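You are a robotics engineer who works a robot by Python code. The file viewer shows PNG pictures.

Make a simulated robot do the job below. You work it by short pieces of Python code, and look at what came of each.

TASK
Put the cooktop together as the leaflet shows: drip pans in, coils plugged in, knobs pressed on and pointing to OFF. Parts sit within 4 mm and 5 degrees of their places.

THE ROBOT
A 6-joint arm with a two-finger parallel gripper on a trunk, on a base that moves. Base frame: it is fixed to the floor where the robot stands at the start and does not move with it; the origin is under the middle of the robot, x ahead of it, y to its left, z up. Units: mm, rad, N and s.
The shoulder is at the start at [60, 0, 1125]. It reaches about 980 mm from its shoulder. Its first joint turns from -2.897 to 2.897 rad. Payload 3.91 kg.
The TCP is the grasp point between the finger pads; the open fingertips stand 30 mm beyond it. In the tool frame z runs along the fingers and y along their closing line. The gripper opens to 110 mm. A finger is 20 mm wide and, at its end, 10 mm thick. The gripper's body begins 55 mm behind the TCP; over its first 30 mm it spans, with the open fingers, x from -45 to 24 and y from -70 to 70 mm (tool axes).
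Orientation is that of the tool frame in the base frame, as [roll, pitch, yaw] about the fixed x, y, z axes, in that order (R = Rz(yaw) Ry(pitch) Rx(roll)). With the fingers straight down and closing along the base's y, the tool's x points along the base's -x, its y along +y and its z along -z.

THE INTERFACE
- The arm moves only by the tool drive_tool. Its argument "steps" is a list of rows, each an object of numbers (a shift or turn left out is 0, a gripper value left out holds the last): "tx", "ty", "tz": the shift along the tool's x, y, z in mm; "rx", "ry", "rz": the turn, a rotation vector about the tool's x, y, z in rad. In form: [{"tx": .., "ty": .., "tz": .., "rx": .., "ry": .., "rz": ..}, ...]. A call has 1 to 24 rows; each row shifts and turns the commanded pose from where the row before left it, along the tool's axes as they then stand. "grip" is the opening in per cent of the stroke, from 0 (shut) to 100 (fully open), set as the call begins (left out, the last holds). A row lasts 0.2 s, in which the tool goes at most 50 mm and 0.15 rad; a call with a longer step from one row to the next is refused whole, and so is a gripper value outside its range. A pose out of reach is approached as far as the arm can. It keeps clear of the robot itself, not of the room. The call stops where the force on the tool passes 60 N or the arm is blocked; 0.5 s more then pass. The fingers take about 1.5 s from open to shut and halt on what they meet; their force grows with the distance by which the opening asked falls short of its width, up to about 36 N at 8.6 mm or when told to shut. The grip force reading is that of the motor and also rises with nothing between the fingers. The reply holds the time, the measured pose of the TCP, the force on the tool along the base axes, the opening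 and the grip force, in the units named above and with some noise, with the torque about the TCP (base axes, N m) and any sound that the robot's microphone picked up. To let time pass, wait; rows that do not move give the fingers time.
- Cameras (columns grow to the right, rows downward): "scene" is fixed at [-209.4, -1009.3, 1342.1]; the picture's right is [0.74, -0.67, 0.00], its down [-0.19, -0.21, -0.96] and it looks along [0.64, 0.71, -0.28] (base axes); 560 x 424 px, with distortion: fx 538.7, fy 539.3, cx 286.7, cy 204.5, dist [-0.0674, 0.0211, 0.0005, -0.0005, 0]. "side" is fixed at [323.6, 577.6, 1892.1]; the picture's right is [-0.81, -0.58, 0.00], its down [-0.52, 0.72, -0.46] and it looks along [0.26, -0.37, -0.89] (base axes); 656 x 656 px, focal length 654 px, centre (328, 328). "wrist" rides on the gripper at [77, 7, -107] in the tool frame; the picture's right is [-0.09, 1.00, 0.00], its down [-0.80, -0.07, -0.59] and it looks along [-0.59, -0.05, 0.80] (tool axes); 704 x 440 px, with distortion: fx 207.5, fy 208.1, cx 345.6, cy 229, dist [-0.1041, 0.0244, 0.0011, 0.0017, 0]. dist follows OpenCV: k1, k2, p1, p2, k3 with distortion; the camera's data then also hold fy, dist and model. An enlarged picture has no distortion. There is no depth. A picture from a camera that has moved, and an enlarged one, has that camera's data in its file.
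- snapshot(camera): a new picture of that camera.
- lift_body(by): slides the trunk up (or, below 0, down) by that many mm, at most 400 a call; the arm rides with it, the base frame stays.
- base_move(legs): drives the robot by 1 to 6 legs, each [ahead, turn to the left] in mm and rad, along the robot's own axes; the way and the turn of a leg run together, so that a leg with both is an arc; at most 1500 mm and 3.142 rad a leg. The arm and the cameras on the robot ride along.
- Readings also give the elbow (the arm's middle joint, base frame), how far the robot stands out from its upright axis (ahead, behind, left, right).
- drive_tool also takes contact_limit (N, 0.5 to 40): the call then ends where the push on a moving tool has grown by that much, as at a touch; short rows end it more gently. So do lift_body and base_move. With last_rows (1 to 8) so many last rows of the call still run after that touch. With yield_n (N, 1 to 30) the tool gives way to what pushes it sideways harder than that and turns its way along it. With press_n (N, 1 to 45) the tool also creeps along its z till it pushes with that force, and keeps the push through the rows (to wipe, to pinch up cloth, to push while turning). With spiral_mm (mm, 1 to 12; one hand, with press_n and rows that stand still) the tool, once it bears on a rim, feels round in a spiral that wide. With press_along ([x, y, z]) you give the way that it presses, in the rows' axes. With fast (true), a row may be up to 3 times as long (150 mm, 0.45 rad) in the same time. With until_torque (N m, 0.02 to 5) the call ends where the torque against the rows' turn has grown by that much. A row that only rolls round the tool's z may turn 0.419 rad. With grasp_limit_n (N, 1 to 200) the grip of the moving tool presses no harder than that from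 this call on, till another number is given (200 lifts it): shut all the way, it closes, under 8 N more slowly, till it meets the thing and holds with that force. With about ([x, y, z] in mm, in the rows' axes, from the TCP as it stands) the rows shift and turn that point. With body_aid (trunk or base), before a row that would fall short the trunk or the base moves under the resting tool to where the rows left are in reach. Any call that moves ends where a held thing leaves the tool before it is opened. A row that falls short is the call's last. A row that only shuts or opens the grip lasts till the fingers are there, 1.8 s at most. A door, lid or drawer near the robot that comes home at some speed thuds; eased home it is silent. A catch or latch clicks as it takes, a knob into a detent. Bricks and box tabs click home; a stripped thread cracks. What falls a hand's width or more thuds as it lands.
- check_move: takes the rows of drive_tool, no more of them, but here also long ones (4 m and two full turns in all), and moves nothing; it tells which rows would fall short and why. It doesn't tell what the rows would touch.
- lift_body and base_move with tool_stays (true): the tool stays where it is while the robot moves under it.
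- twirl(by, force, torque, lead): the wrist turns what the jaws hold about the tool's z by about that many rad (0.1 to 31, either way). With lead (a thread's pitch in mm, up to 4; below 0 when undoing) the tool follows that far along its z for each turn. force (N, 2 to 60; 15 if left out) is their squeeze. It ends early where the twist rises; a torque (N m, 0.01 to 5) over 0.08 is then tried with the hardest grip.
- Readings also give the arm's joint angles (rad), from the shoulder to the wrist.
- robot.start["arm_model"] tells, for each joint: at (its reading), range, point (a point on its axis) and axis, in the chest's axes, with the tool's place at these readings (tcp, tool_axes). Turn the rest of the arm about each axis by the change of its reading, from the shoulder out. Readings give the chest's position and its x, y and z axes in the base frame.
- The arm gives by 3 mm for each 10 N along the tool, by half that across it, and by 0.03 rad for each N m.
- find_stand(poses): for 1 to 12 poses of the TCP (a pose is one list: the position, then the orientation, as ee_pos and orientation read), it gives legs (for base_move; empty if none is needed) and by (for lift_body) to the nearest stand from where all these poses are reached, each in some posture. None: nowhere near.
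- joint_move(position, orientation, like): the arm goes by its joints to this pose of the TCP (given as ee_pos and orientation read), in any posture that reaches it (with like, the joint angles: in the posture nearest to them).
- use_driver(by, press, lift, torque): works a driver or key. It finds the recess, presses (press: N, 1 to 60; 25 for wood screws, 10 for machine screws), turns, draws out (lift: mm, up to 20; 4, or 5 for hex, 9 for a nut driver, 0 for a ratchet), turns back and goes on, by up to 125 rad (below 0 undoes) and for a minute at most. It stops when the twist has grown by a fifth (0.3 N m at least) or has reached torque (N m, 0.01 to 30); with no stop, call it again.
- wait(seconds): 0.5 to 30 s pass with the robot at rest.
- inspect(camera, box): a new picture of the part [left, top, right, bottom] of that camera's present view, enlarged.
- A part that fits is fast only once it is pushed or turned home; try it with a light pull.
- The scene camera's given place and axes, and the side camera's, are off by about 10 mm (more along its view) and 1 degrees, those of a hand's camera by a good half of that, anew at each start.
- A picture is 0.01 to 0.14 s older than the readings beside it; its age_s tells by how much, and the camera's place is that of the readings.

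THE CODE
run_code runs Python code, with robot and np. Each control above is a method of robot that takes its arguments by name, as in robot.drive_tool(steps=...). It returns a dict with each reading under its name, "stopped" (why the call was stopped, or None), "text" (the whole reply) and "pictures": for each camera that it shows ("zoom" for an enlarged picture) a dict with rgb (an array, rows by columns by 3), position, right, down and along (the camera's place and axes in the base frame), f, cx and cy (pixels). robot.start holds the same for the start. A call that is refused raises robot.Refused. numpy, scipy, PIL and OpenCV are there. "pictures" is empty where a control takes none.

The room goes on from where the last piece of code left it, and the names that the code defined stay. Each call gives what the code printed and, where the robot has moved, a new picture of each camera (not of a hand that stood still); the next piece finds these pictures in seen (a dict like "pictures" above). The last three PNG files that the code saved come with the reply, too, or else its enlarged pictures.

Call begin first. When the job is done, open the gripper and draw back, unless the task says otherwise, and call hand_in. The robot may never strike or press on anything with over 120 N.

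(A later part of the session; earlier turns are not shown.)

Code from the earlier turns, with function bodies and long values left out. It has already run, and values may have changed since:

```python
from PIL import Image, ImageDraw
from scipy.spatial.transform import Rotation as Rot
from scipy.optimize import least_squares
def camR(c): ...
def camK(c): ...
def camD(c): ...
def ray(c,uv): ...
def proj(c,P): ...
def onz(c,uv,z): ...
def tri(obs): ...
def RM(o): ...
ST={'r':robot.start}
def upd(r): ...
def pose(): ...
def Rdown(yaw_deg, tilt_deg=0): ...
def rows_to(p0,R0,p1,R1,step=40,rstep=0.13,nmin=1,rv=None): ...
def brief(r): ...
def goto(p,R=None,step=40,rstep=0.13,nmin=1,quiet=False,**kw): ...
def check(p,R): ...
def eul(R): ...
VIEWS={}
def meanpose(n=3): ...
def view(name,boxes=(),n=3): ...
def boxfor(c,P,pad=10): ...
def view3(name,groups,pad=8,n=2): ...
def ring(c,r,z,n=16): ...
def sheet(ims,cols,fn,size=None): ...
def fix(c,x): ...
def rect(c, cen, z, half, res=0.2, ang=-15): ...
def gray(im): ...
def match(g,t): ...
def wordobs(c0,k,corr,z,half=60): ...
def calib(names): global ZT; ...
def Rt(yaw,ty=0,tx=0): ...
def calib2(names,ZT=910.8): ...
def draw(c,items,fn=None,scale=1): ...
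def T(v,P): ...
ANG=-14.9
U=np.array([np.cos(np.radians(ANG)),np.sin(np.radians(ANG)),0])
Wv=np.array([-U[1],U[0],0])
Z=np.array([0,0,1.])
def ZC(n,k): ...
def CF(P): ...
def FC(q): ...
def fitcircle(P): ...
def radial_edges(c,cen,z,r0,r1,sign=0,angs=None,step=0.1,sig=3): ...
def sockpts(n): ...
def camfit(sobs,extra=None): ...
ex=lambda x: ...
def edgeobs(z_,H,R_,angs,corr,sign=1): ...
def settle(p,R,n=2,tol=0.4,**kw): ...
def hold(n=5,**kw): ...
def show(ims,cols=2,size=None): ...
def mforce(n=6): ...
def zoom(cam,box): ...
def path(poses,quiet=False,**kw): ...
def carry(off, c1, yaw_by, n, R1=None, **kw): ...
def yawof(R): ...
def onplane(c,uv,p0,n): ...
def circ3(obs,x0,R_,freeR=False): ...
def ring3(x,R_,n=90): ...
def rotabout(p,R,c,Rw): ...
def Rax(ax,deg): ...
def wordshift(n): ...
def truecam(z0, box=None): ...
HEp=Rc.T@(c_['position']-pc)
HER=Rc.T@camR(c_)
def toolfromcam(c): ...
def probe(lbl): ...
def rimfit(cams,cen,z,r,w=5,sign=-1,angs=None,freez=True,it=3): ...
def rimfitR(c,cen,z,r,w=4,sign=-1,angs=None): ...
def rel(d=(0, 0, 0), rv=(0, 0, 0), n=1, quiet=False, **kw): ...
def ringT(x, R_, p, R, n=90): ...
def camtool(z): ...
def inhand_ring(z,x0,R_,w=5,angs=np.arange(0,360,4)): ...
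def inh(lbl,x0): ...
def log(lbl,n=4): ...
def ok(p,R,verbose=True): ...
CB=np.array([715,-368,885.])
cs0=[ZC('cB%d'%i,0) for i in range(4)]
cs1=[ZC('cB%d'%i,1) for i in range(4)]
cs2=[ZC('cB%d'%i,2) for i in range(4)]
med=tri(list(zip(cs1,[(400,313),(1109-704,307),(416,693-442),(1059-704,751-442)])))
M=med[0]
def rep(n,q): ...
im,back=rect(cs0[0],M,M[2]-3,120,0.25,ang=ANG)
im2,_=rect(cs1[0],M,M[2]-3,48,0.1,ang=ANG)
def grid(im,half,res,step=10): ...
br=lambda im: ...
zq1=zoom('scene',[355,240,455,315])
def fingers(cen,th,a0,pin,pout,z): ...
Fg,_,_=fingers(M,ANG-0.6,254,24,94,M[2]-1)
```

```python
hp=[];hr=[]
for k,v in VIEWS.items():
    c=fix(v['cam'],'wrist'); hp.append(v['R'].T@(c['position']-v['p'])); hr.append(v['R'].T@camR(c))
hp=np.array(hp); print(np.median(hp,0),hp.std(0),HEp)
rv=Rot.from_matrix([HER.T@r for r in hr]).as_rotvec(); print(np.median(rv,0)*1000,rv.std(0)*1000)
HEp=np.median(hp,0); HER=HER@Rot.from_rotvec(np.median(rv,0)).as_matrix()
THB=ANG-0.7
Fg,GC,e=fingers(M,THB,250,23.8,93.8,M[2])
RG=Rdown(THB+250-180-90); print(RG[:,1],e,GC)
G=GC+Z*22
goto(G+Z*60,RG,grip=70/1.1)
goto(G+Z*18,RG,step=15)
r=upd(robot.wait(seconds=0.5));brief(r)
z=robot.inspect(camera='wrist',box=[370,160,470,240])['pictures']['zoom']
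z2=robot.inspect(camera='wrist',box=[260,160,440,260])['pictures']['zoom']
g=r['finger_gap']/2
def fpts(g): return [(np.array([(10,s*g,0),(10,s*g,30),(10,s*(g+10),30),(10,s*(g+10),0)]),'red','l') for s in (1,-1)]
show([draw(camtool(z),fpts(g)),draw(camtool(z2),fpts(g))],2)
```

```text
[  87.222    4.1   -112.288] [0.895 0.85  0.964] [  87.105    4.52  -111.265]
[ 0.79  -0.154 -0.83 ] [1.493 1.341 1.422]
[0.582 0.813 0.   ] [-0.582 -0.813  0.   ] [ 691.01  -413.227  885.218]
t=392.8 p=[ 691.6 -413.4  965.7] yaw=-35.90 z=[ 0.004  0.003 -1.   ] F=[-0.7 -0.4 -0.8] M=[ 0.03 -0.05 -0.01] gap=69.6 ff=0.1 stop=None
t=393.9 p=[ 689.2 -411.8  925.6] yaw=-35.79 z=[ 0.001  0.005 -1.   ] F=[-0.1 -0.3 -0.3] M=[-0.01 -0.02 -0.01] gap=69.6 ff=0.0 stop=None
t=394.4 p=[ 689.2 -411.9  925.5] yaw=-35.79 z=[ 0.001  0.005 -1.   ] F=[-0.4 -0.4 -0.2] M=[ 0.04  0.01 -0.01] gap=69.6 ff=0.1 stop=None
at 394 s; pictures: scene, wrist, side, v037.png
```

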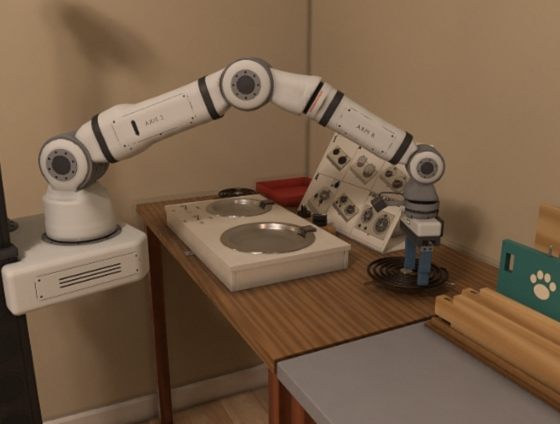

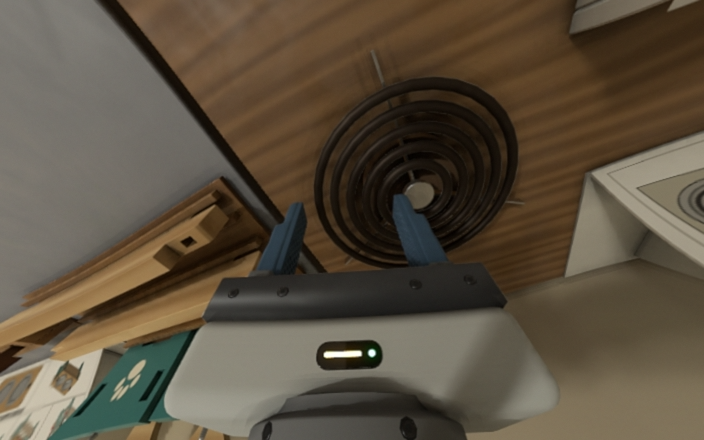

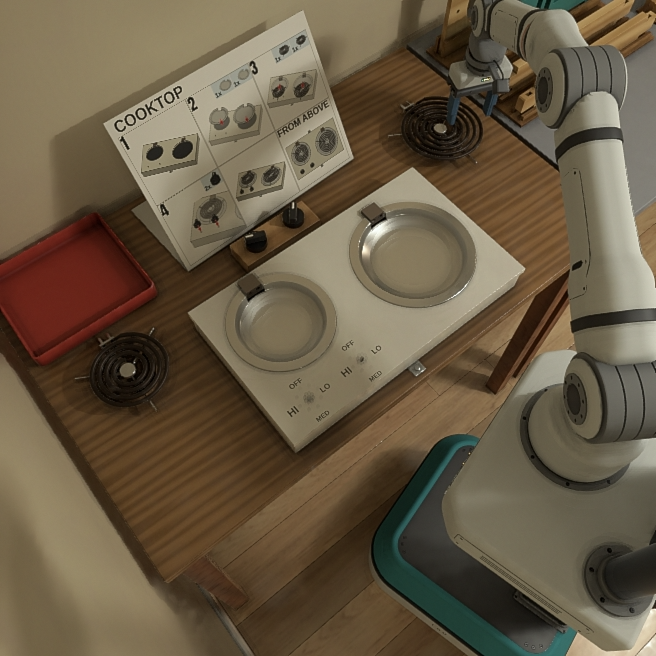

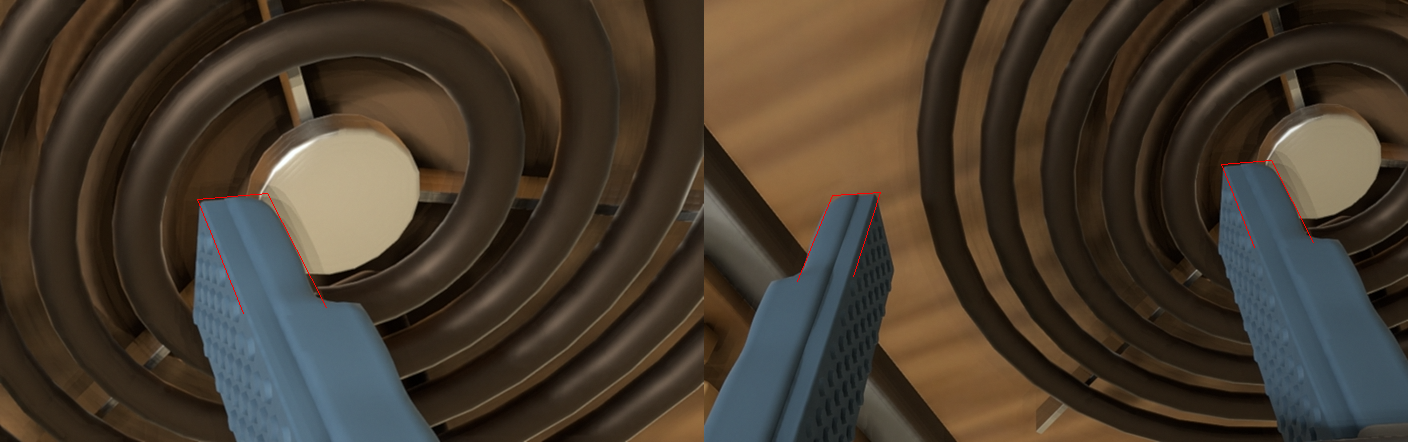

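```python
from scipy.ndimage import map_coordinates,gaussian_filter1d
def coilpts(x,a,dr=0,dz=0):
    # x: centre(3), heading, tilt x, tilt y, r0, pitch ; frame with z up
    r=x[6]+x[7]*a/360+dr; A=np.radians(a)
    P=np.stack([r*np.cos(A),r*np.sin(A),0*r+dz],-1)
    return x[:3]+P@(Rot.from_rotvec([x[4],x[5],0])*Rot.from_euler('z',x[3])).as_matrix().T
def tubeobs(c,x,angs,w=2.0,rt=3.75):
    # both silhouette edges of the tube, searched across it in the picture
    g=gray(c['rgb']);H,W_=g.shape;out=[]
    for a in angs:
        P=coilpts(x,np.array([a-1.,a,a+1.]));q=proj(c,P);t=q[2]-q[0];t/=np.linalg.norm(t);n=np.array([-t[1],t[0]])
        T3=P[2]-P[0];N=np.cross(T3,P[1]-c['position']);N/=np.linalg.norm(N)
        e1=proj(c,[P[1]+N*rt,P[1]-N*rt]);h=abs((e1[0]-e1[1])@n)/2;sc_=h/rt
        s=np.arange(-(rt+w+0.6),rt+w+0.6,0.05)*sc_;uv=q[1]+s[:,None]*n
        if uv.min()<1 or uv[:,0].max()>W_-2 or uv[:,1].max()>H-2: continue
        col=c['rgb'][uv[:,1].astype(int),uv[:,0].astype(int)].astype(int)
        if (col[:,2]>col[:,0]).any(): continue
        pr=gaussian_filter1d(map_coordinates(g,[uv[:,1],uv[:,0]],order=1),4,order=1)
        k=int(round(rt/0.05));m=len(s)//2;ww=int(w/0.05)
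        idx=np.arange(m-ww,m+ww);sc=np.minimum(-pr[idx-k],pr[idx+k]);i=idx[np.argmax(sc)]
        if sc.max()>0.25 and m-ww+1<i<m+ww-2: out.append((a,q[1]+s[i]*n,n,sc_))
    return out
def coilfit(cams,x0,free,angs,ws=(3,2,1.2),extra=None):
    x=np.array(x0,float)
    for w in ws:
        O=[(c,tubeobs(c,x,angs,w)) for c in cams]
        def f(y):
            xx=x.copy();xx[free]=y;out=[]
            for c,o in O:
                if not o: continue
                q=proj(c,coilpts(xx,np.array([k[0] for k in o],float)))
                out.append(((q-np.array([k[1] for k in o]))*np.array([k[2] for k in o])).sum(1)/np.array([k[3] for k in o]))
            if extra: out.append(extra(xx))
            return np.concatenate(out)
        s=least_squares(f,x[free],loss='cauchy',f_scale=0.25,x_scale='jac');x[free]=s.x
    return x,np.median(np.abs(s.fun)),len(s.fun)
XB=np.r_[M,np.radians(THB),0,0,21.45,13.7]
angsB=np.arange(700,1760,7.)
for i in range(4):
    x,e_,n=coilfit([cs0[i]],XB,[0,1,6,7],angsB);print(i,x,e_,n)
x,e_,n=coilfit(cs0,XB,[0,1,2,6,7],angsB);print(x,e_,n)
XB=x
show([draw(cs0[i],[(coilpts(XB,np.arange(0,1780,10.)),'red','l')]) for i in (0,3)],2)
```

```text
0 [ 723.577 -364.038  885.218   -0.272    0.       0.      21.717   13.316] 0.14142356843162632 117
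1 [ 723.281 -364.311  885.218   -0.272    0.       0.      21.78    13.316] 0.14350971494887294 121
2 [ 722.394 -363.465  885.218   -0.272    0.       0.      21.604   13.384] 0.10145879316342817 106
3 [ 722.846 -365.146  885.218   -0.272    0.       0.      21.557   13.376] 0.13660704014771297 126
[ 723.908 -364.439  883.288   -0.272    0.       0.      21.722   13.508] 0.24443216516473132 456
at 394 s; pictures: v038.png
```

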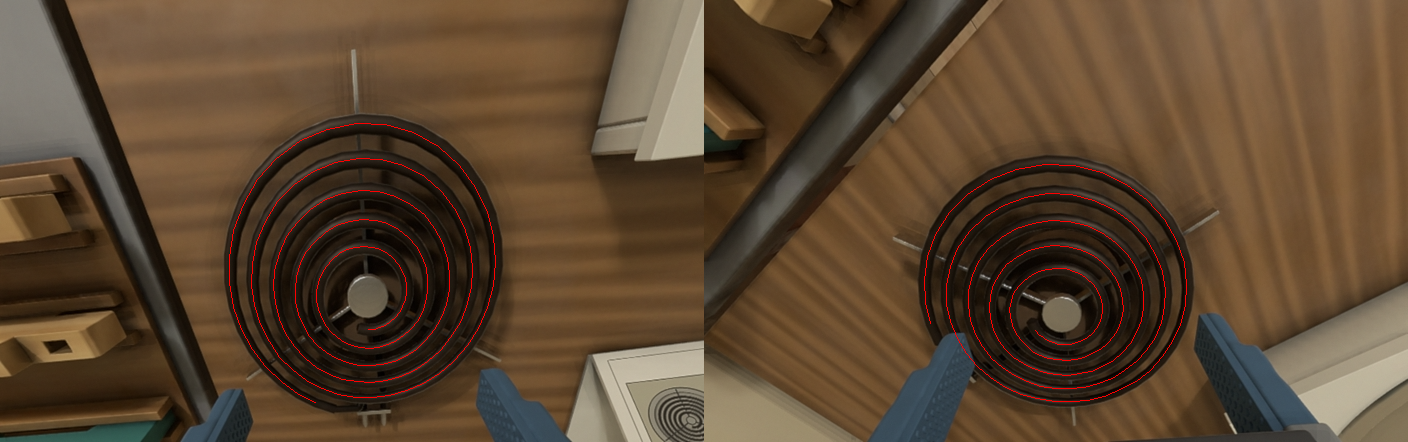

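```python
XB[2]=884.5;XB[6]=21.7;XB[7]=13.42
def wz(box):
    z=robot.inspect(camera='wrist',box=list(box))['pictures']['zoom']; p,R=pose()
    d=dict(z); d['position']=p+R@HEp; d['right'],d['down'],d['along']=(R@HER).T; return d
def fingerbox(g,dz=0):
    p,R=pose()
    return [p+np.array([(-10,s*g,30+dz),(10,s*g,30+dz),(10,s*(g+10),30+dz),(-10,s*(g+10),30+dz)])@R.T for s in (1,-1)]
def align(X,angs,a0,pin,gap,box=(300,60,540,270)):
    c=wz(box); x,e_,n=coilfit([c],X,[0,1,2],angs); p,R=pose()
    _,GC,e=fingers(x[:3],np.degrees(x[3]),a0,pin,pin+gap,x[2])
    print('coil',x[:3],round(e_,2),n,'need (tool)',R.T@(GC+Z*22-p))
    return x,GC+Z*22-p,c
angsAll=np.arange(200,1760,7.)
x,d,c=align(XB,angsAll,250,23.9,69.6)
rel([d[0],d[1],-5],n=3)
x,d,c=align(x,angsAll,250,23.9,69.6)
z=wz([370,160,470,240]); p,R=pose()
fb=fingerbox(69.6/2,p[2]-30-x[2])
show([draw(c,[(coilpts(x,np.arange(0,1780,10.)),'red','l')]),draw(z,[(fb[0],'red','c')])],2)
```

```text
coil [ 723.174 -363.291  882.307] 0.1 162 need (tool) [-1.569  0.509 21.192]
t=395.3 p=[ 691.1 -412.5  920.4] yaw=-35.79 z=[ 0.001  0.005 -1.   ] F=[ 0.3  2.  -0.2] M=[0.   0.01 0.01] gap=69.6 ff=0.1 stop=None
coil [ 723.2   -363.735  883.171] 0.1 164 need (tool) [ 0.055 -0.433 15.228]
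at 395 s; pictures: scene, wrist, side, v039.png
```

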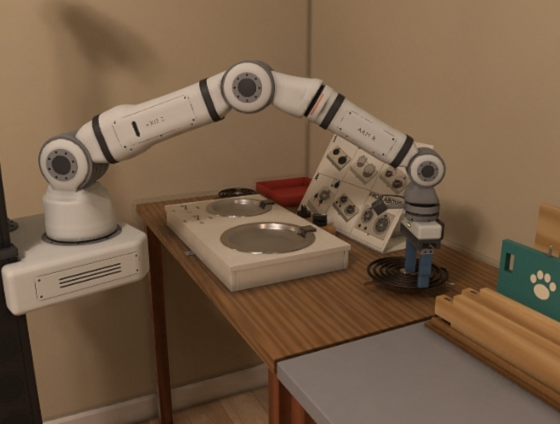

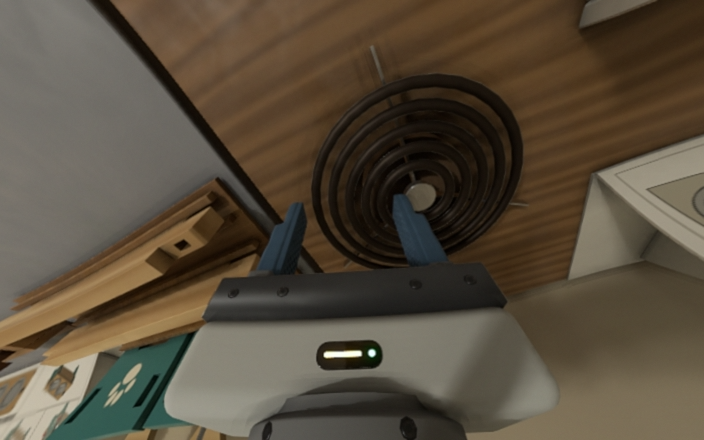

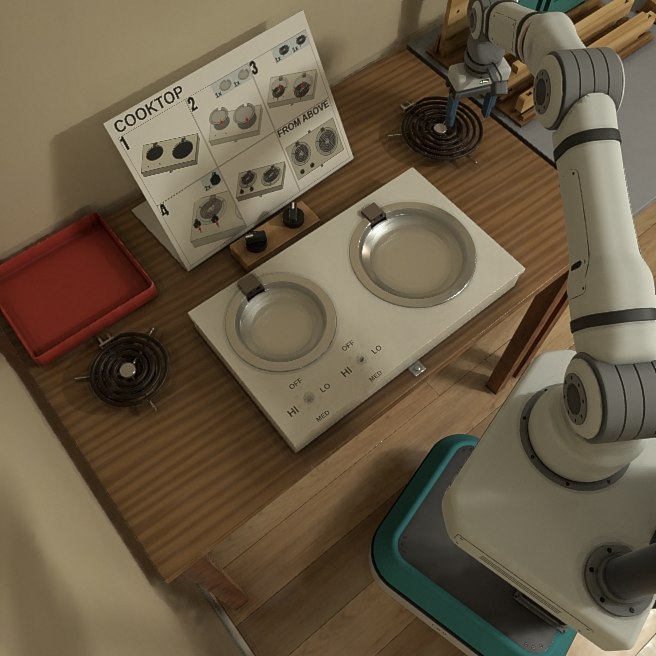

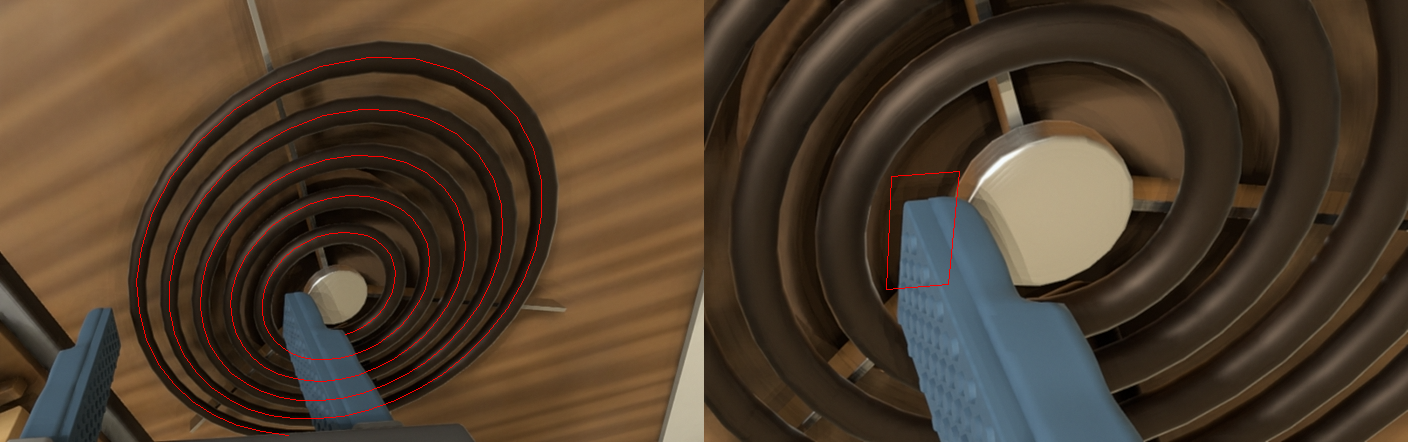

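```python
r=rel([d[0]*0.5,d[1]*0.5,-14.3],n=12,contact_limit=3)
print(mforce(2))
x,d,c=align(x,angsAll,250,23.9,69.6)
z=wz([370,160,470,240]); zn=zoom('scene',[355,240,455,315])
show([z['rgb'],zn['rgb']],2)
```

```text
t=397.1 p=[ 690.4 -412.8  916.2] yaw=-35.79 z=[ 0.001  0.005 -1.   ] F=[ 0.4 -0.1  1.5] M=[ 0.05 -0.01  0.  ] gap=69.7 ff=0.1 stop=stopped in row 6: the force on the tool changed by as much as was asked; the commanded pose now lies on the row's line, as far along as the tool got
(array([ 0.005, -0.015,  1.305]), array([ 0.015, -0.03 ,  0.01 ]))
coil [ 722.604 -364.074  882.89 ] 0.1 161 need (tool) [-0.044 -0.386 11.408]
at 398 s; pictures: scene, wrist, side, v040.png
```

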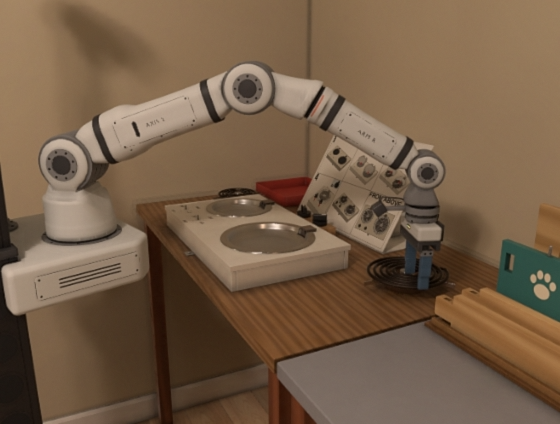

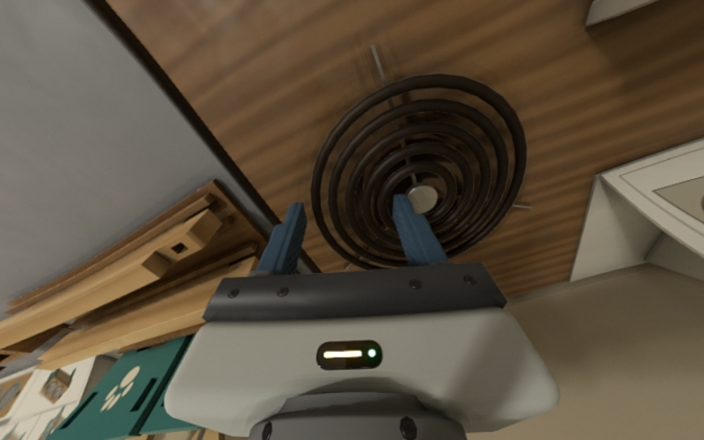

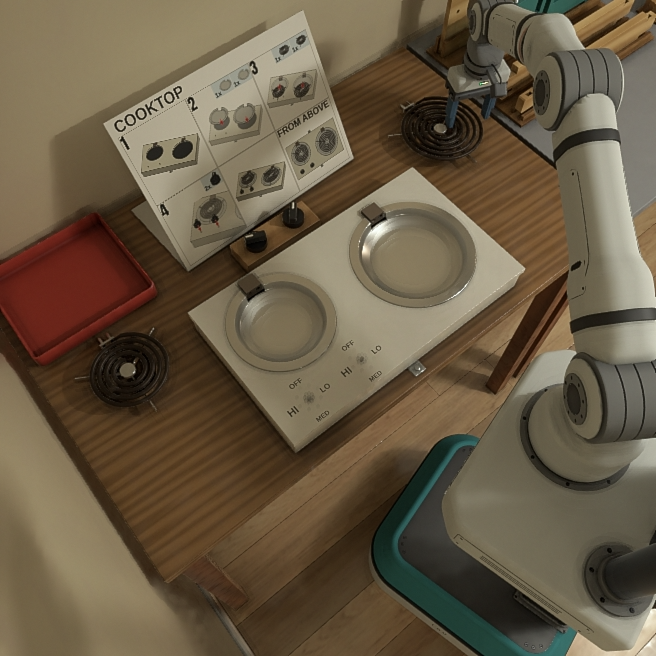

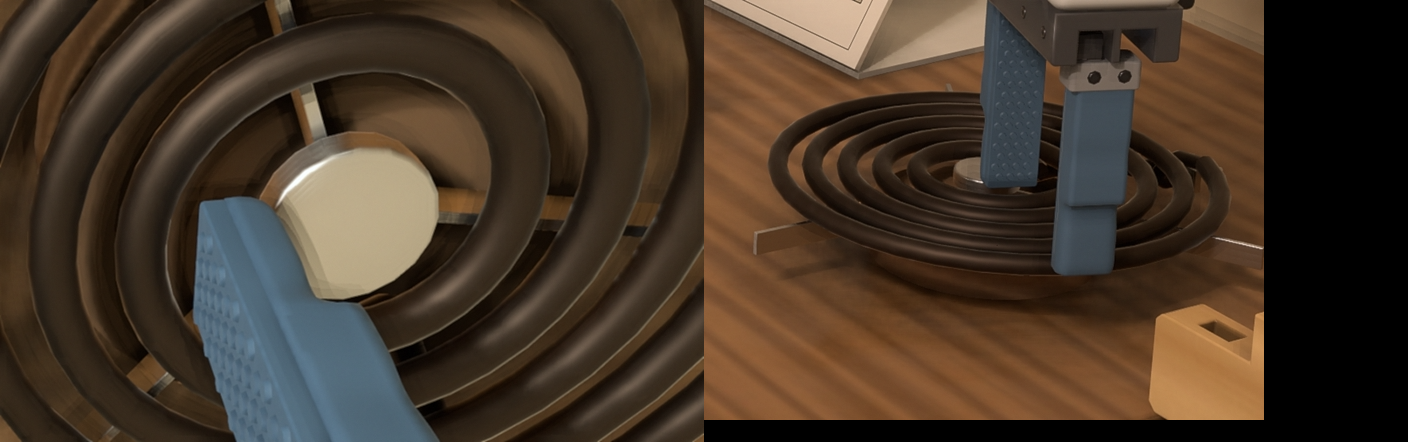

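```python
p,R=pose()
for sh in (-0.9,-0.9):
    rel(Z*3+R[:,1]*sh,n=2,quiet=True)
    r=rel(-Z*8,n=10,contact_limit=4)
    F,Mm=mforce(4); print(F,Mm)
    x,d,c=align(x,angsAll,250,23.9,69.6)
z=wz([370,160,470,240]); zn=zoom('scene',[385,255,435,292])
show([z['rgb'],zn['rgb']],2)
```

```text
t=400.8 p=[ 690.8 -413.8  917.3] yaw=-35.79 z=[ 0.001  0.005 -1.   ] F=[-0.9 -0.2  1.2] M=[ 0.05 -0.02  0.01] gap=69.6 ff=0.1 stop=stopped in row 8: the force on the tool changed by as much as was asked; the commanded pose now lies on the row's line, as far along as the tool got
[-0.033 -0.25   1.083] [ 0.018 -0.03   0.015]
coil [ 723.101 -364.187  883.883] 0.1 160 need (tool) [ 0.395  0.39  11.42 ]
t=405.7 p=[ 690.7 -414.5  916.7] yaw=-35.79 z=[ 0.001  0.005 -1.   ] F=[ 0.9 -0.8  2.1] M=[0.02 0.   0.03] gap=69.7 ff=0.1 stop=stopped in row 8: the force on the tool changed by as much as was asked; the commanded pose now lies on the row's line, as far along as the tool got
[0.09  0.17  0.987] [ 0.035 -0.02   0.002]
coil [ 724.806 -365.13   883.377] 0.1 163 need (tool) [ 0.361  1.718 11.432]
at 408 s; pictures: scene, wrist, side, v041.png
```

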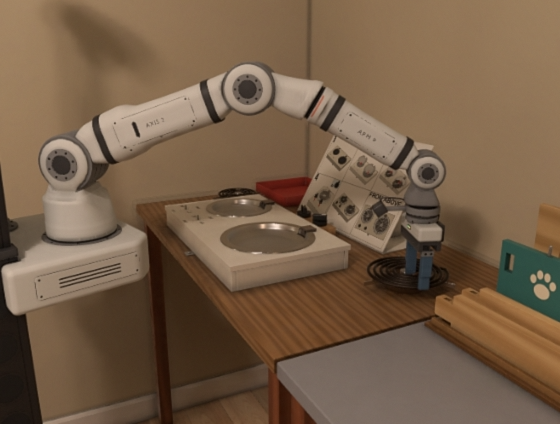

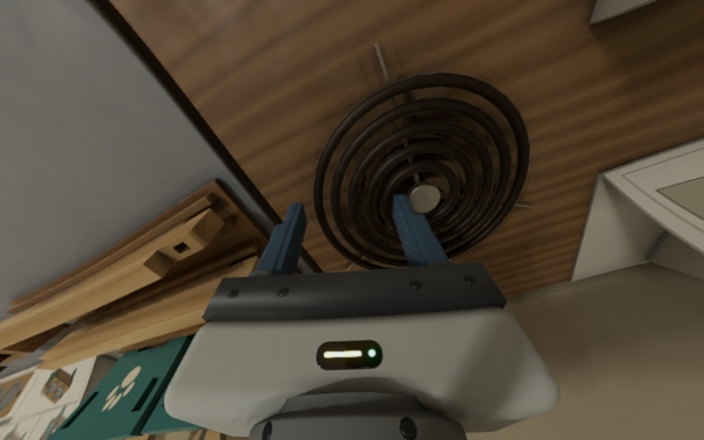

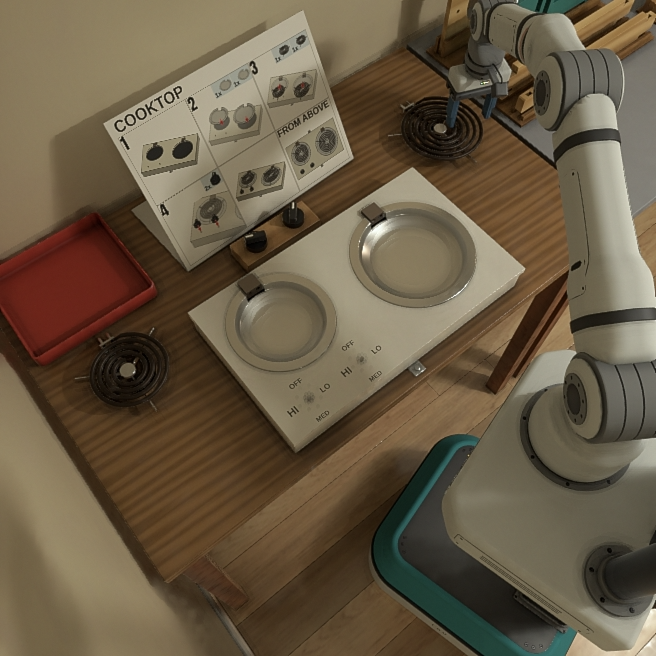

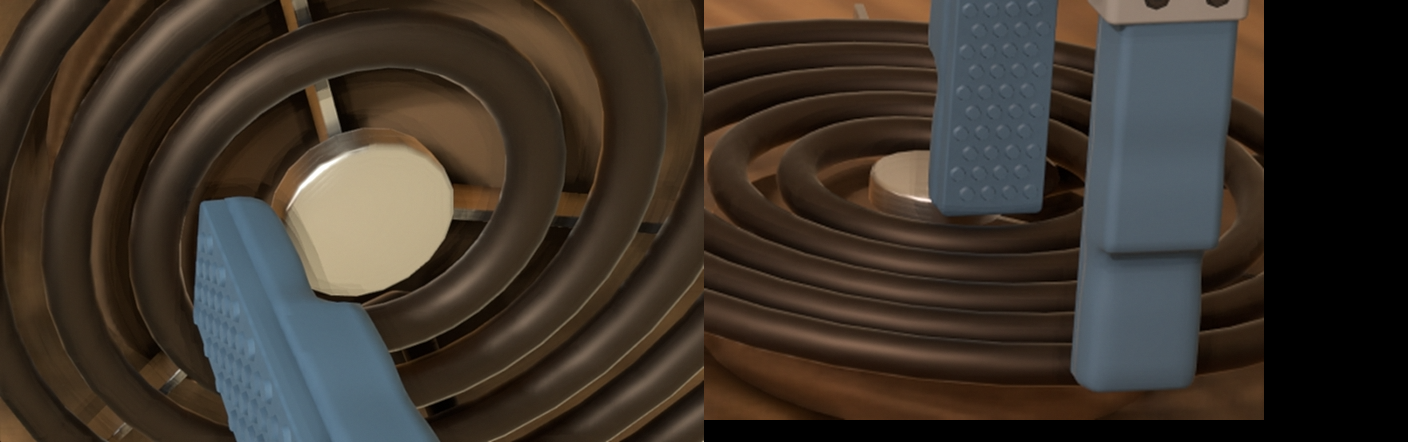

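```python
rel(Z*30,n=4)
XB[:3]=[723.5,-364.2,883.3]
eB=np.array([np.cos(XB[3]),np.sin(XB[3]),0]); tB=np.array([-eB[1],eB[0],0])
RG=Rdown(np.degrees(XB[3]))
G=XB[:3]-eB*104+Z*(30-13)
goto(G+Z*45,RG,grip=14,nmin=4)
goto(G+Z*22,RG,step=10)
c=wz([240,120,460,270]); z=wz([300,160,400,230])
x,e_,n=coilfit([c],XB,[0,1,2],np.arange(700,1760,4.));print(x,e_,n)
leg=lambda x,a,r0,r1,dz:np.array([x[:3]+Rot.from_euler('z',x[3]+np.radians(a)).apply([r,0,dz]) for r in (r0,r1)])
show([draw(c,[(coilpts(x,np.arange(0,1780,10.)),'red','l')]),draw(z,[(leg(x,180,86,108,-3.75),'yellow','p')])],2)
p,R=pose(); print(R.T@(x[:3]-p))
```

```text
t=408.9 p=[ 690.  -416.   945.7] yaw=-35.79 z=[ 0.003  0.004 -1.   ] F=[0.6 0.  0.6] M=[ 0.    0.01 -0.02] gap=69.8 ff=0.1 stop=None
t=410.2 p=[ 623.  -335.5  946.5] yaw=-15.16 z=[-0.001 -0.003 -1.   ] F=[-1.   0.1 -0.6] M=[ 0.    0.01 -0.01] gap=15.2 ff=0.1 stop=None
t=411.2 p=[ 623.1 -336.6  921.7] yaw=-15.79 z=[-0.004  0.001 -1.   ] F=[-0.2  0.3 -0.5] M=[0.01 0.   0.  ] gap=15.2 ff=0.0 stop=None
[ 722.541 -365.219  882.843   -0.272    0.       0.      21.7     13.42 ] 0.08293198718312515 44
[-103.63    -0.456   38.443]
at 411 s; pictures: scene, wrist, side, v042.png
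```

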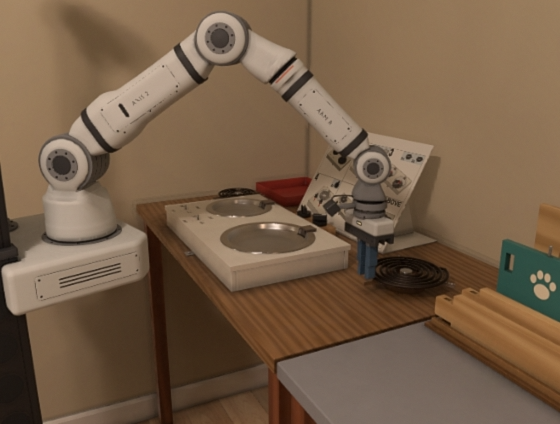

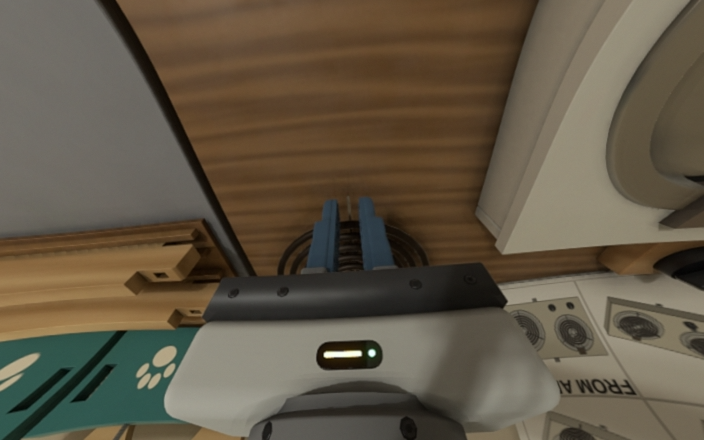

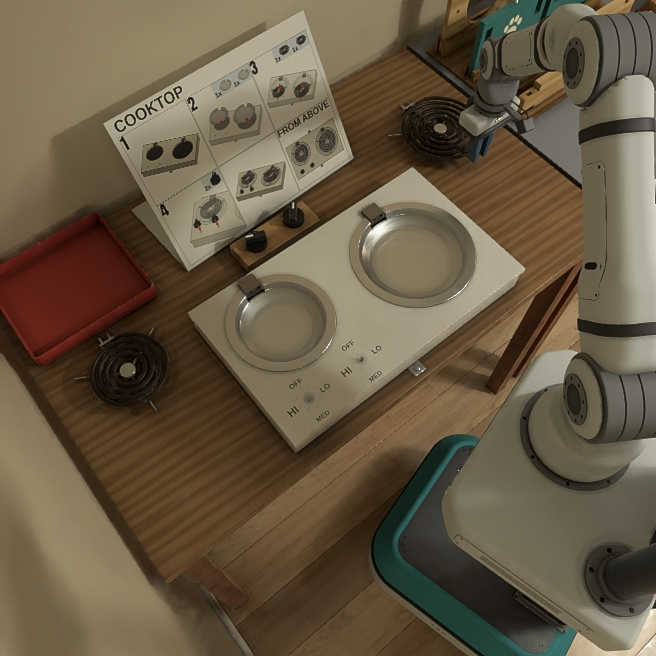

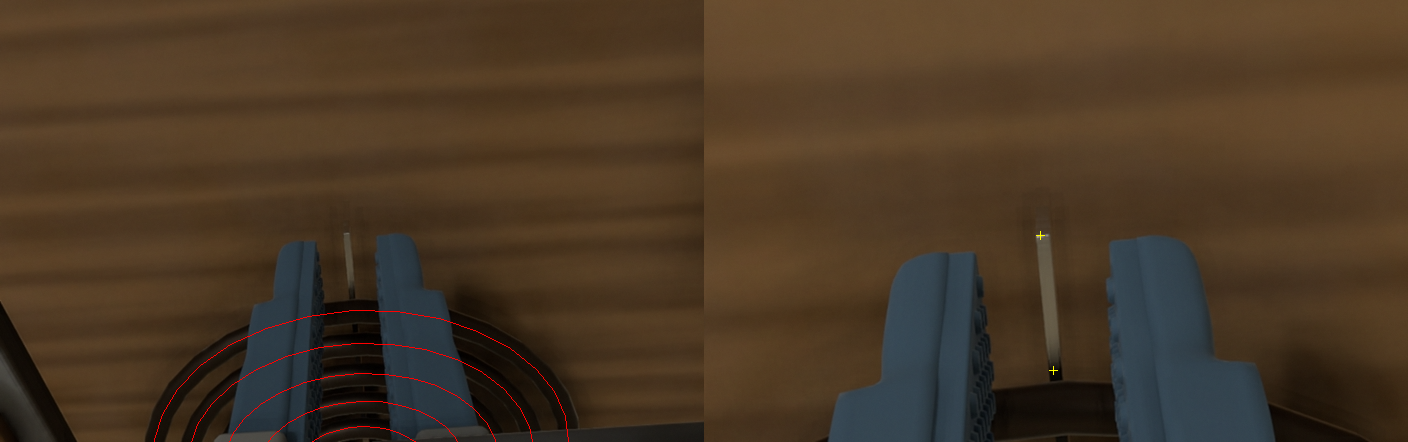

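```python
redge=93.6
for tgt in (87.5,90,92.5):
    rel(eB*(redge-tgt),n=2,quiet=True); redge=tgt
    p0=pose()[0]
    r=rel(-Z*(p0[2]-900.3),n=16,contact_limit=2.5)
    if not r['stopped']: break
    rel(Z*4,n=2,quiet=True)
c=wz([240,120,460,270]); z=wz([300,160,400,230])
x,e_,n=coilfit([c],XB,[0,1,2],np.arange(700,1760,4.));p,R=pose(); print(R.T@(x[:3]-p),e_,n)
zn=zoom('scene',[345,240,455,322])
show([z['rgb'],zn['rgb']],2)
```

```text
t=413.8 p=[ 630.1 -338.1  916.3] yaw=-15.79 z=[-0.004  0.001 -1.   ] F=[-0.1 -0.1  1.9] M=[ 0.03 -0.06  0.  ] gap=15.2 ff=0.1 stop=stopped in row 6: the force on the tool changed by as much as was asked; the commanded pose now lies on the row's line, as far along as the tool got
t=417.0 p=[ 627.1 -337.1  917.5] yaw=-15.79 z=[-0.004  0.001 -1.   ] F=[-0.4 -0.4  1.8] M=[0.01 0.02 0.04] gap=15.2 ff=0.0 stop=stopped in row 6: the force on the tool changed by as much as was asked; the commanded pose now lies on the row's line, as far along as the tool got
t=422.1 p=[ 625.6 -336.8  899.6] yaw=-15.79 z=[-0.004  0.001 -1.   ] F=[-0.3  0.3 -0.3] M=[0.   0.02 0.  ] gap=15.2 ff=0.1 stop=None
[-100.968   -0.049   15.101] 0.07775690937745255 26
at 422 s; pictures: scene, wrist, side, v043.png
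```

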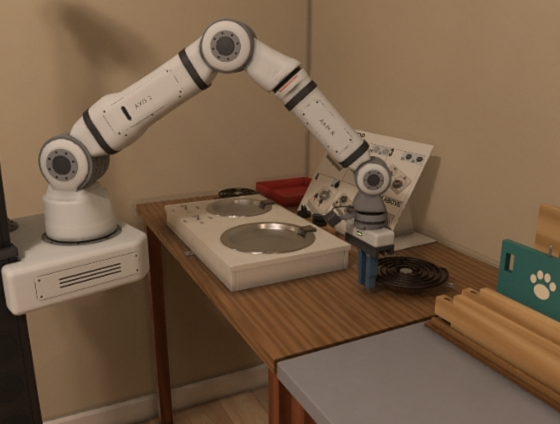

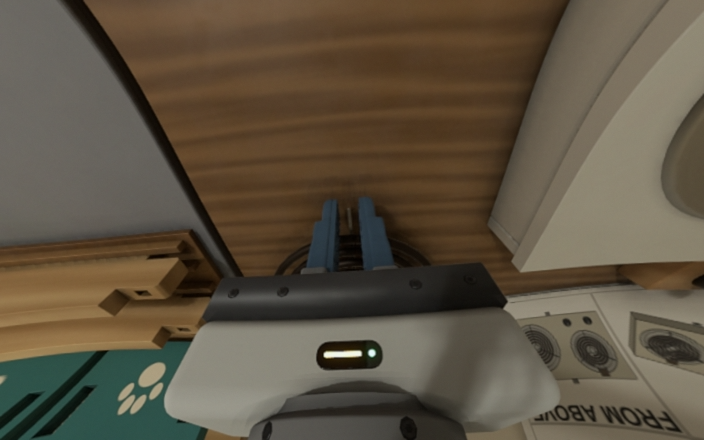

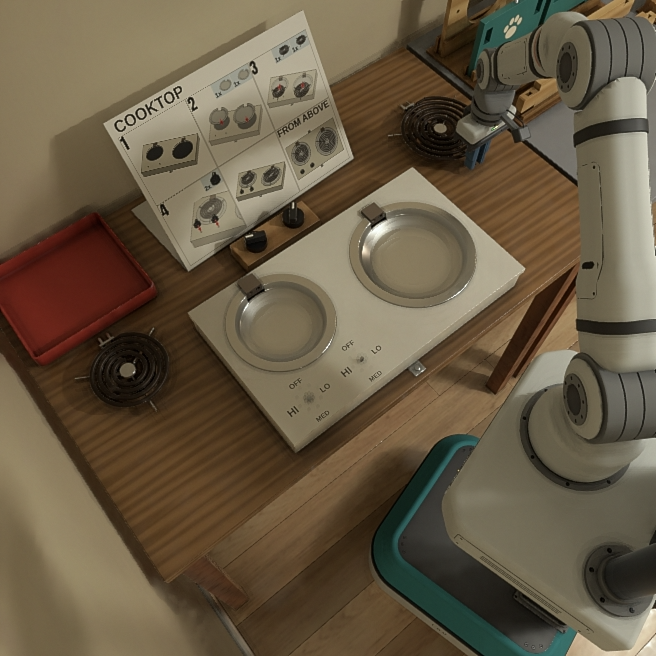

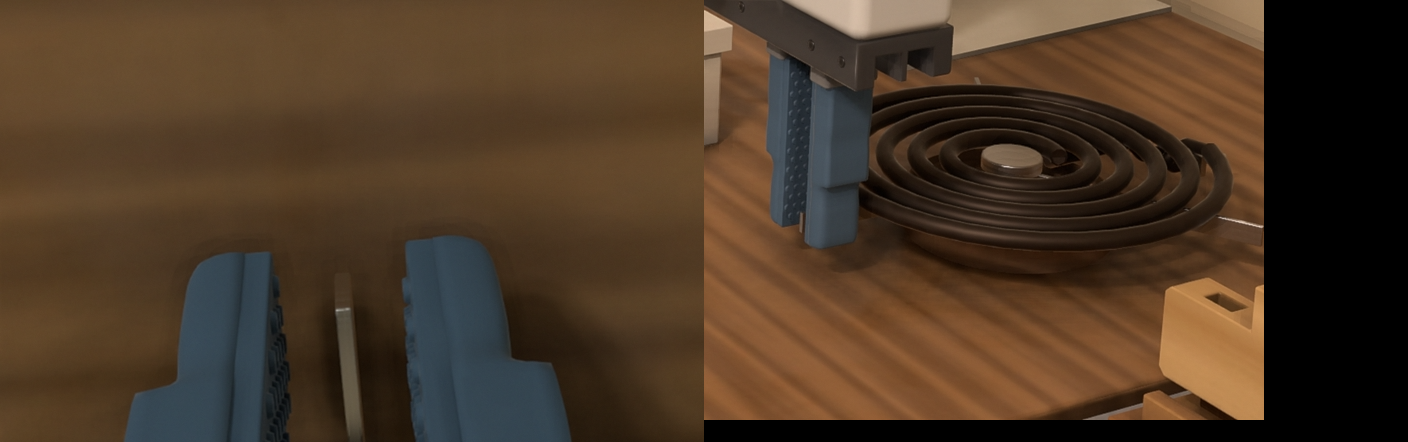

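```python
def log(lbl,n=4):
    out=[]
    for i in range(n):
        r=upd(robot.wait(seconds=0.5)); out.append(np.r_[CF(np.array(r['mean force'])),CF(np.array(r['moment'])),r['finger_gap'],r['finger_force']])
    o=np.array(out).mean(0); print(lbl,'tcp',np.round(CF(np.array(r['ee_pos'])),1),'F',np.round(o[:3],2),'M',np.round(o[3:6],3),'gap',o[6].round(2),o[7].round(1)); return o
log('free')
hold(7,grip=0)
log('closed')
zz=[zoom('scene',[345,240,455,322])]
for i in range(4):
    r=rel(Z*3,n=3,quiet=True); print('  at once',r['force'],r['moment']);log('up')
zz.append(zoom('scene',[345,240,455,322]))
show([z['rgb'] for z in zz],2)
```

```text
free tcp [ 691.1 -164.9  899.6] F [ 0.   -0.09  0.14] M [ 0.008 -0.011 -0.005] gap 15.2 0.0
t=426.1 p=[ 625.6 -337.   899.4] yaw=-15.68 z=[-0.004  0.001 -1.   ] F=[ 0.1  0.5 -0.5] M=[ 0.01 -0.01  0.1 ] gap=1.7 ff=36.0 stop=None
closed tcp [ 691.2 -164.9  899.4] F [-0.19  0.81 -0.11] M [ 0.024 -0.004  0.065] gap 1.7 35.8
  at once [0.0, -0.8, -3.1] [0.08, 0.25, -0.01]
up tcp [ 690.9 -163.6  901.1] F [-0.03  0.06 -2.68] M [0.025 0.304 0.018] gap 1.7 35.9
  at once [0.3, -0.6, -3.2] [0.09, 0.27, -0.02]
up tcp [ 690.6 -164.8  904.5] F [ 0.15  0.08 -2.58] M [0.017 0.256 0.   ] gap 1.7 35.8
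  at once [-0.8, -0.3, -2.0] [0.06, 0.28, -0.02]
up tcp [ 690.3 -163.7  907.8] F [ 0.01 -0.12 -2.68] M [ 0.037  0.248 -0.018] gap 1.7 36.1
  at once [0.4, -0.5, -2.6] [0.12, 0.27, 0.0]
up tcp [ 690.2 -163.8  912.2] F [ 0.12  0.24 -2.73] M [ 0.019  0.261 -0.008] gap 1.7 36.0
at 440 s; pictures: scene, wrist, side, v044.png
```

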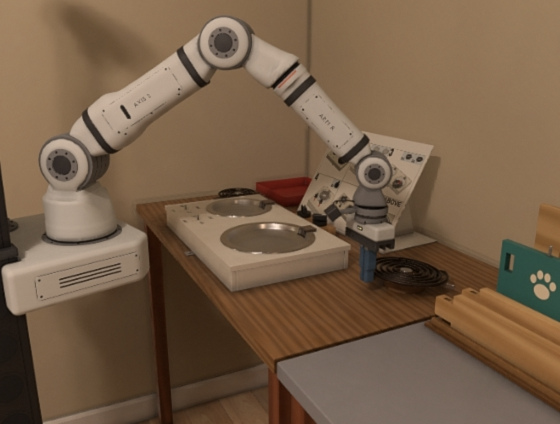

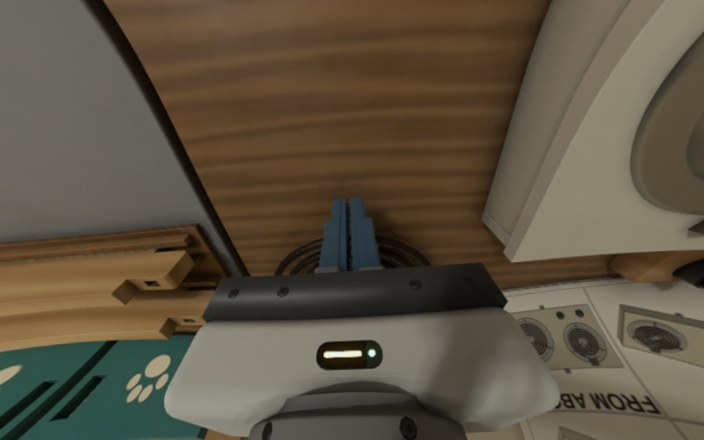

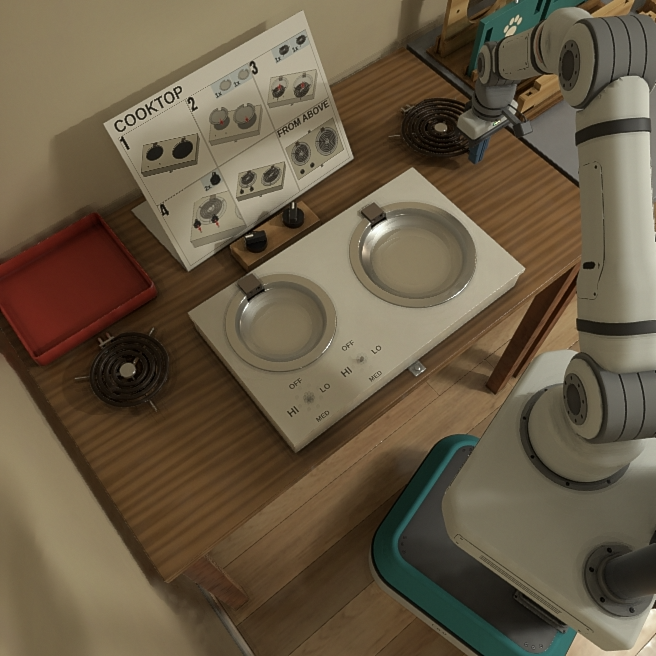

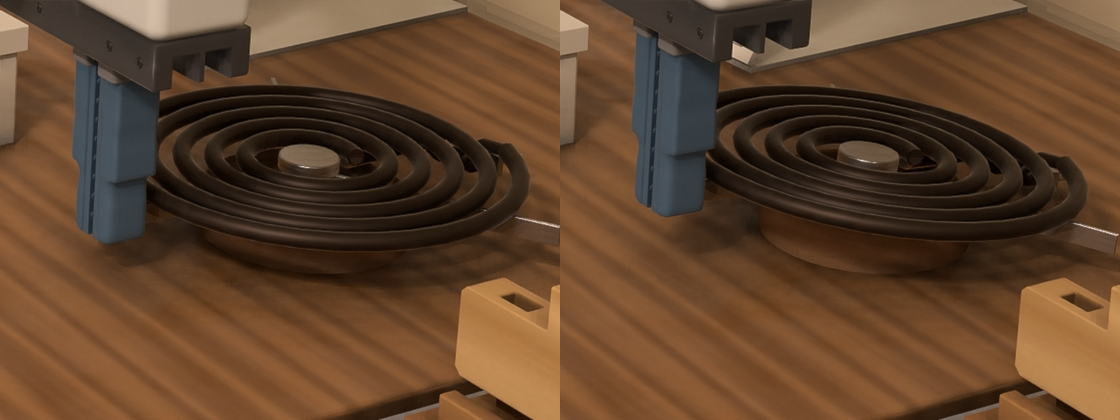

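```python
for i in range(4):
    r=rel(-Z*3,n=3,quiet=True); log('down')
hold(5,grip=14)
rel(-eB*3,n=1,quiet=True)
rel(Z*60,n=5)
AM=robot.start['arm_model']; JI=[0,1,3,4,5,6]
q0=np.array(AM['at']);PT=np.array(AM['point']);AX=np.array(AM['axis'],float);RNG=np.array(AM['range'])
def FK(q6,chest):
    q=q0.copy();q[JI]=q6;R=np.eye(3);t=np.zeros(3);pts=[]
    for j in JI:
        pts.append(R@PT[j]+t+chest)
        Rj=Rot.from_rotvec(AX[j]/np.linalg.norm(AX[j])*(q[j]-q0[j])).as_matrix()
        t=t+R@(PT[j]-Rj@PT[j]);R=R@Rj
    return R@np.array(AM['tcp'])+t+chest,R@np.array(AM['tool_axes']).T,np.array(pts)
def IK(p,R,chest,qi):
    def f(q):
        a,B,_=FK(q,chest); return np.r_[a-p,Rot.from_matrix(R.T@B).as_rotvec()*200]
    s=least_squares(f,qi); return s.x,np.abs(s.fun).max()
r=ST['r'];qn=np.array(r['joint angles'])[JI];print(FK(qn,np.array(r['chest position']))[0],r['ee_pos'])
def Rlean(az,phi):
    # fingers point along azimuth az, phi from straight down; camera on the upper side
    return Rdown(az+180,phi)
print(Rlean(-15,65))
for chest in ([-100,250,1124],[-50,300,1124],[0,300,1124],[-100,114,1124],[0,350,1184]):
    print(chest)
    for nm,P in [('pick',FC([690,-166,875])),('up',FC([690,-166,980])),('over',FC([470,102,980])),('place',FC([470,102,935]))]:
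        q,e_=IK(P,Rlean(-15,63),np.array(chest),np.array([0.5,0.5,1.8,1.8,0.6,1.5])); print('  ',nm,q,round(e_,1),np.round(FK(q,np.array(chest))[2][4]))
```

```text
down tcp [ 690.9 -163.3  908.7] F [ 0.06 -0.03  1.12] M [-0.008 -0.201 -0.022] gap 1.7 35.9
down tcp [ 690.4 -163.5  906.5] F [ 0.73 -0.3   1.77] M [-0.023 -0.322 -0.04 ] gap 1.7 36.0
down tcp [ 690.8 -164.9  902.7] F [-0.79 -0.27  1.72] M [-0.017 -0.256 -0.027] gap 1.7 36.1
down tcp [ 690.  -163.   899.8] F [ 1.03 -0.27  1.58] M [-0.009 -0.305 -0.07 ] gap 1.7 36.0
t=453.1 p=[ 625.2 -335.1  899.6] yaw=-15.90 z=[ 0.002  0.002 -1.   ] F=[-0.2  0.1 -0.3] M=[-0.01 -0.03  0.01] gap=15.6 ff=0.1 stop=None
t=454.9 p=[ 621.6 -335.2  960.6] yaw=-15.90 z=[ 0.002  0.002 -1.   ] F=[-0.4  0.9  1. ] M=[ 0.02 -0.01 -0.02] gap=15.6 ff=0.1 stop=None
[ 622.312 -335.384  959.844] [621.6, -335.2, 960.6]
[[ 0.408 -0.259  0.875]
 [-0.109 -0.966 -0.235]
 [ 0.906  0.    -0.423]]
[-100, 250, 1124]
   pick [0.837 1.424 0.745 1.666 0.508 1.176] 0.0 [ 448. -291.  968.]
   up [0.837 1.222 0.872 1.531 0.506 1.33 ] 0.0 [ 448. -291. 1073.]
   over [0.579 0.654 2.21  2.758 0.839 0.115] 0.0 [ 304.   25. 1073.]
   place [0.579 0.771 2.186 2.786 0.925 0.072] 0.0 [ 304.   25. 1028.]
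[-50, 300, 1124]
   pick [0.933 1.456 0.675 1.546 0.588 1.255] 0.0 [ 448. -291.  968.]
   up [0.933 1.249 0.815 1.446 0.593 1.375] 0.0 [ 448. -291. 1073.]
   over [0.752 0.646 2.236 2.563 0.875 0.158] 0.0 [ 304.   25. 1073.]
   place [0.752 0.764 2.211 2.602 0.955 0.096] 0.0 [ 304.   25. 1028.]
[0, 300, 1124]
   pick [0.99  1.347 0.92  1.702 0.641 1.024] 0.0 [ 448. -291.  968.]
   up [0.99  1.152 1.024 1.579 0.635 1.176] 0.0 [ 448. -291. 1073.]
   over [0.845 0.614 2.339 2.491 0.946 0.128] 0.0 [ 304.   25. 1073.]
   place [0.845 0.742 2.313 2.531 1.028 0.055] 0.0 [ 304.   25. 1028.]
[-100, 114, 1124]
   pick [0.693 1.175 1.331 2.369 0.562 0.483] 0.0 [ 448. -291.  968.]
   up [0.693 0.977 1.41  2.213 0.483 0.663] 0.0 [ 448. -291. 1073.]
   over [ 0.253  0.603  2.375  3.151  0.937 -0.002] 0.0 [ 304.   25. 1073.]
   place [ 0.253  0.736  2.349  3.15   1.043 -0.001] 0.0 [ 304.   25. 1028.]
[0, 350, 1184]
   pick [1.024 1.759 0.196 1.29  0.683 1.523] 3.2 [ 446. -285.  969.]
   up [1.026 1.424 0.612 1.383 0.679 1.4  ] 0.0 [ 448. -291. 1073.]
   over [0.927 0.807 2.188 2.422 0.987 0.108] 0.0 [ 304.   25. 1073.]
   place [0.927 0.926 2.144 2.452 1.044 0.051] 0.0 [ 304.   25. 1028.]
at 455 s; pictures: scene, wrist, side
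```

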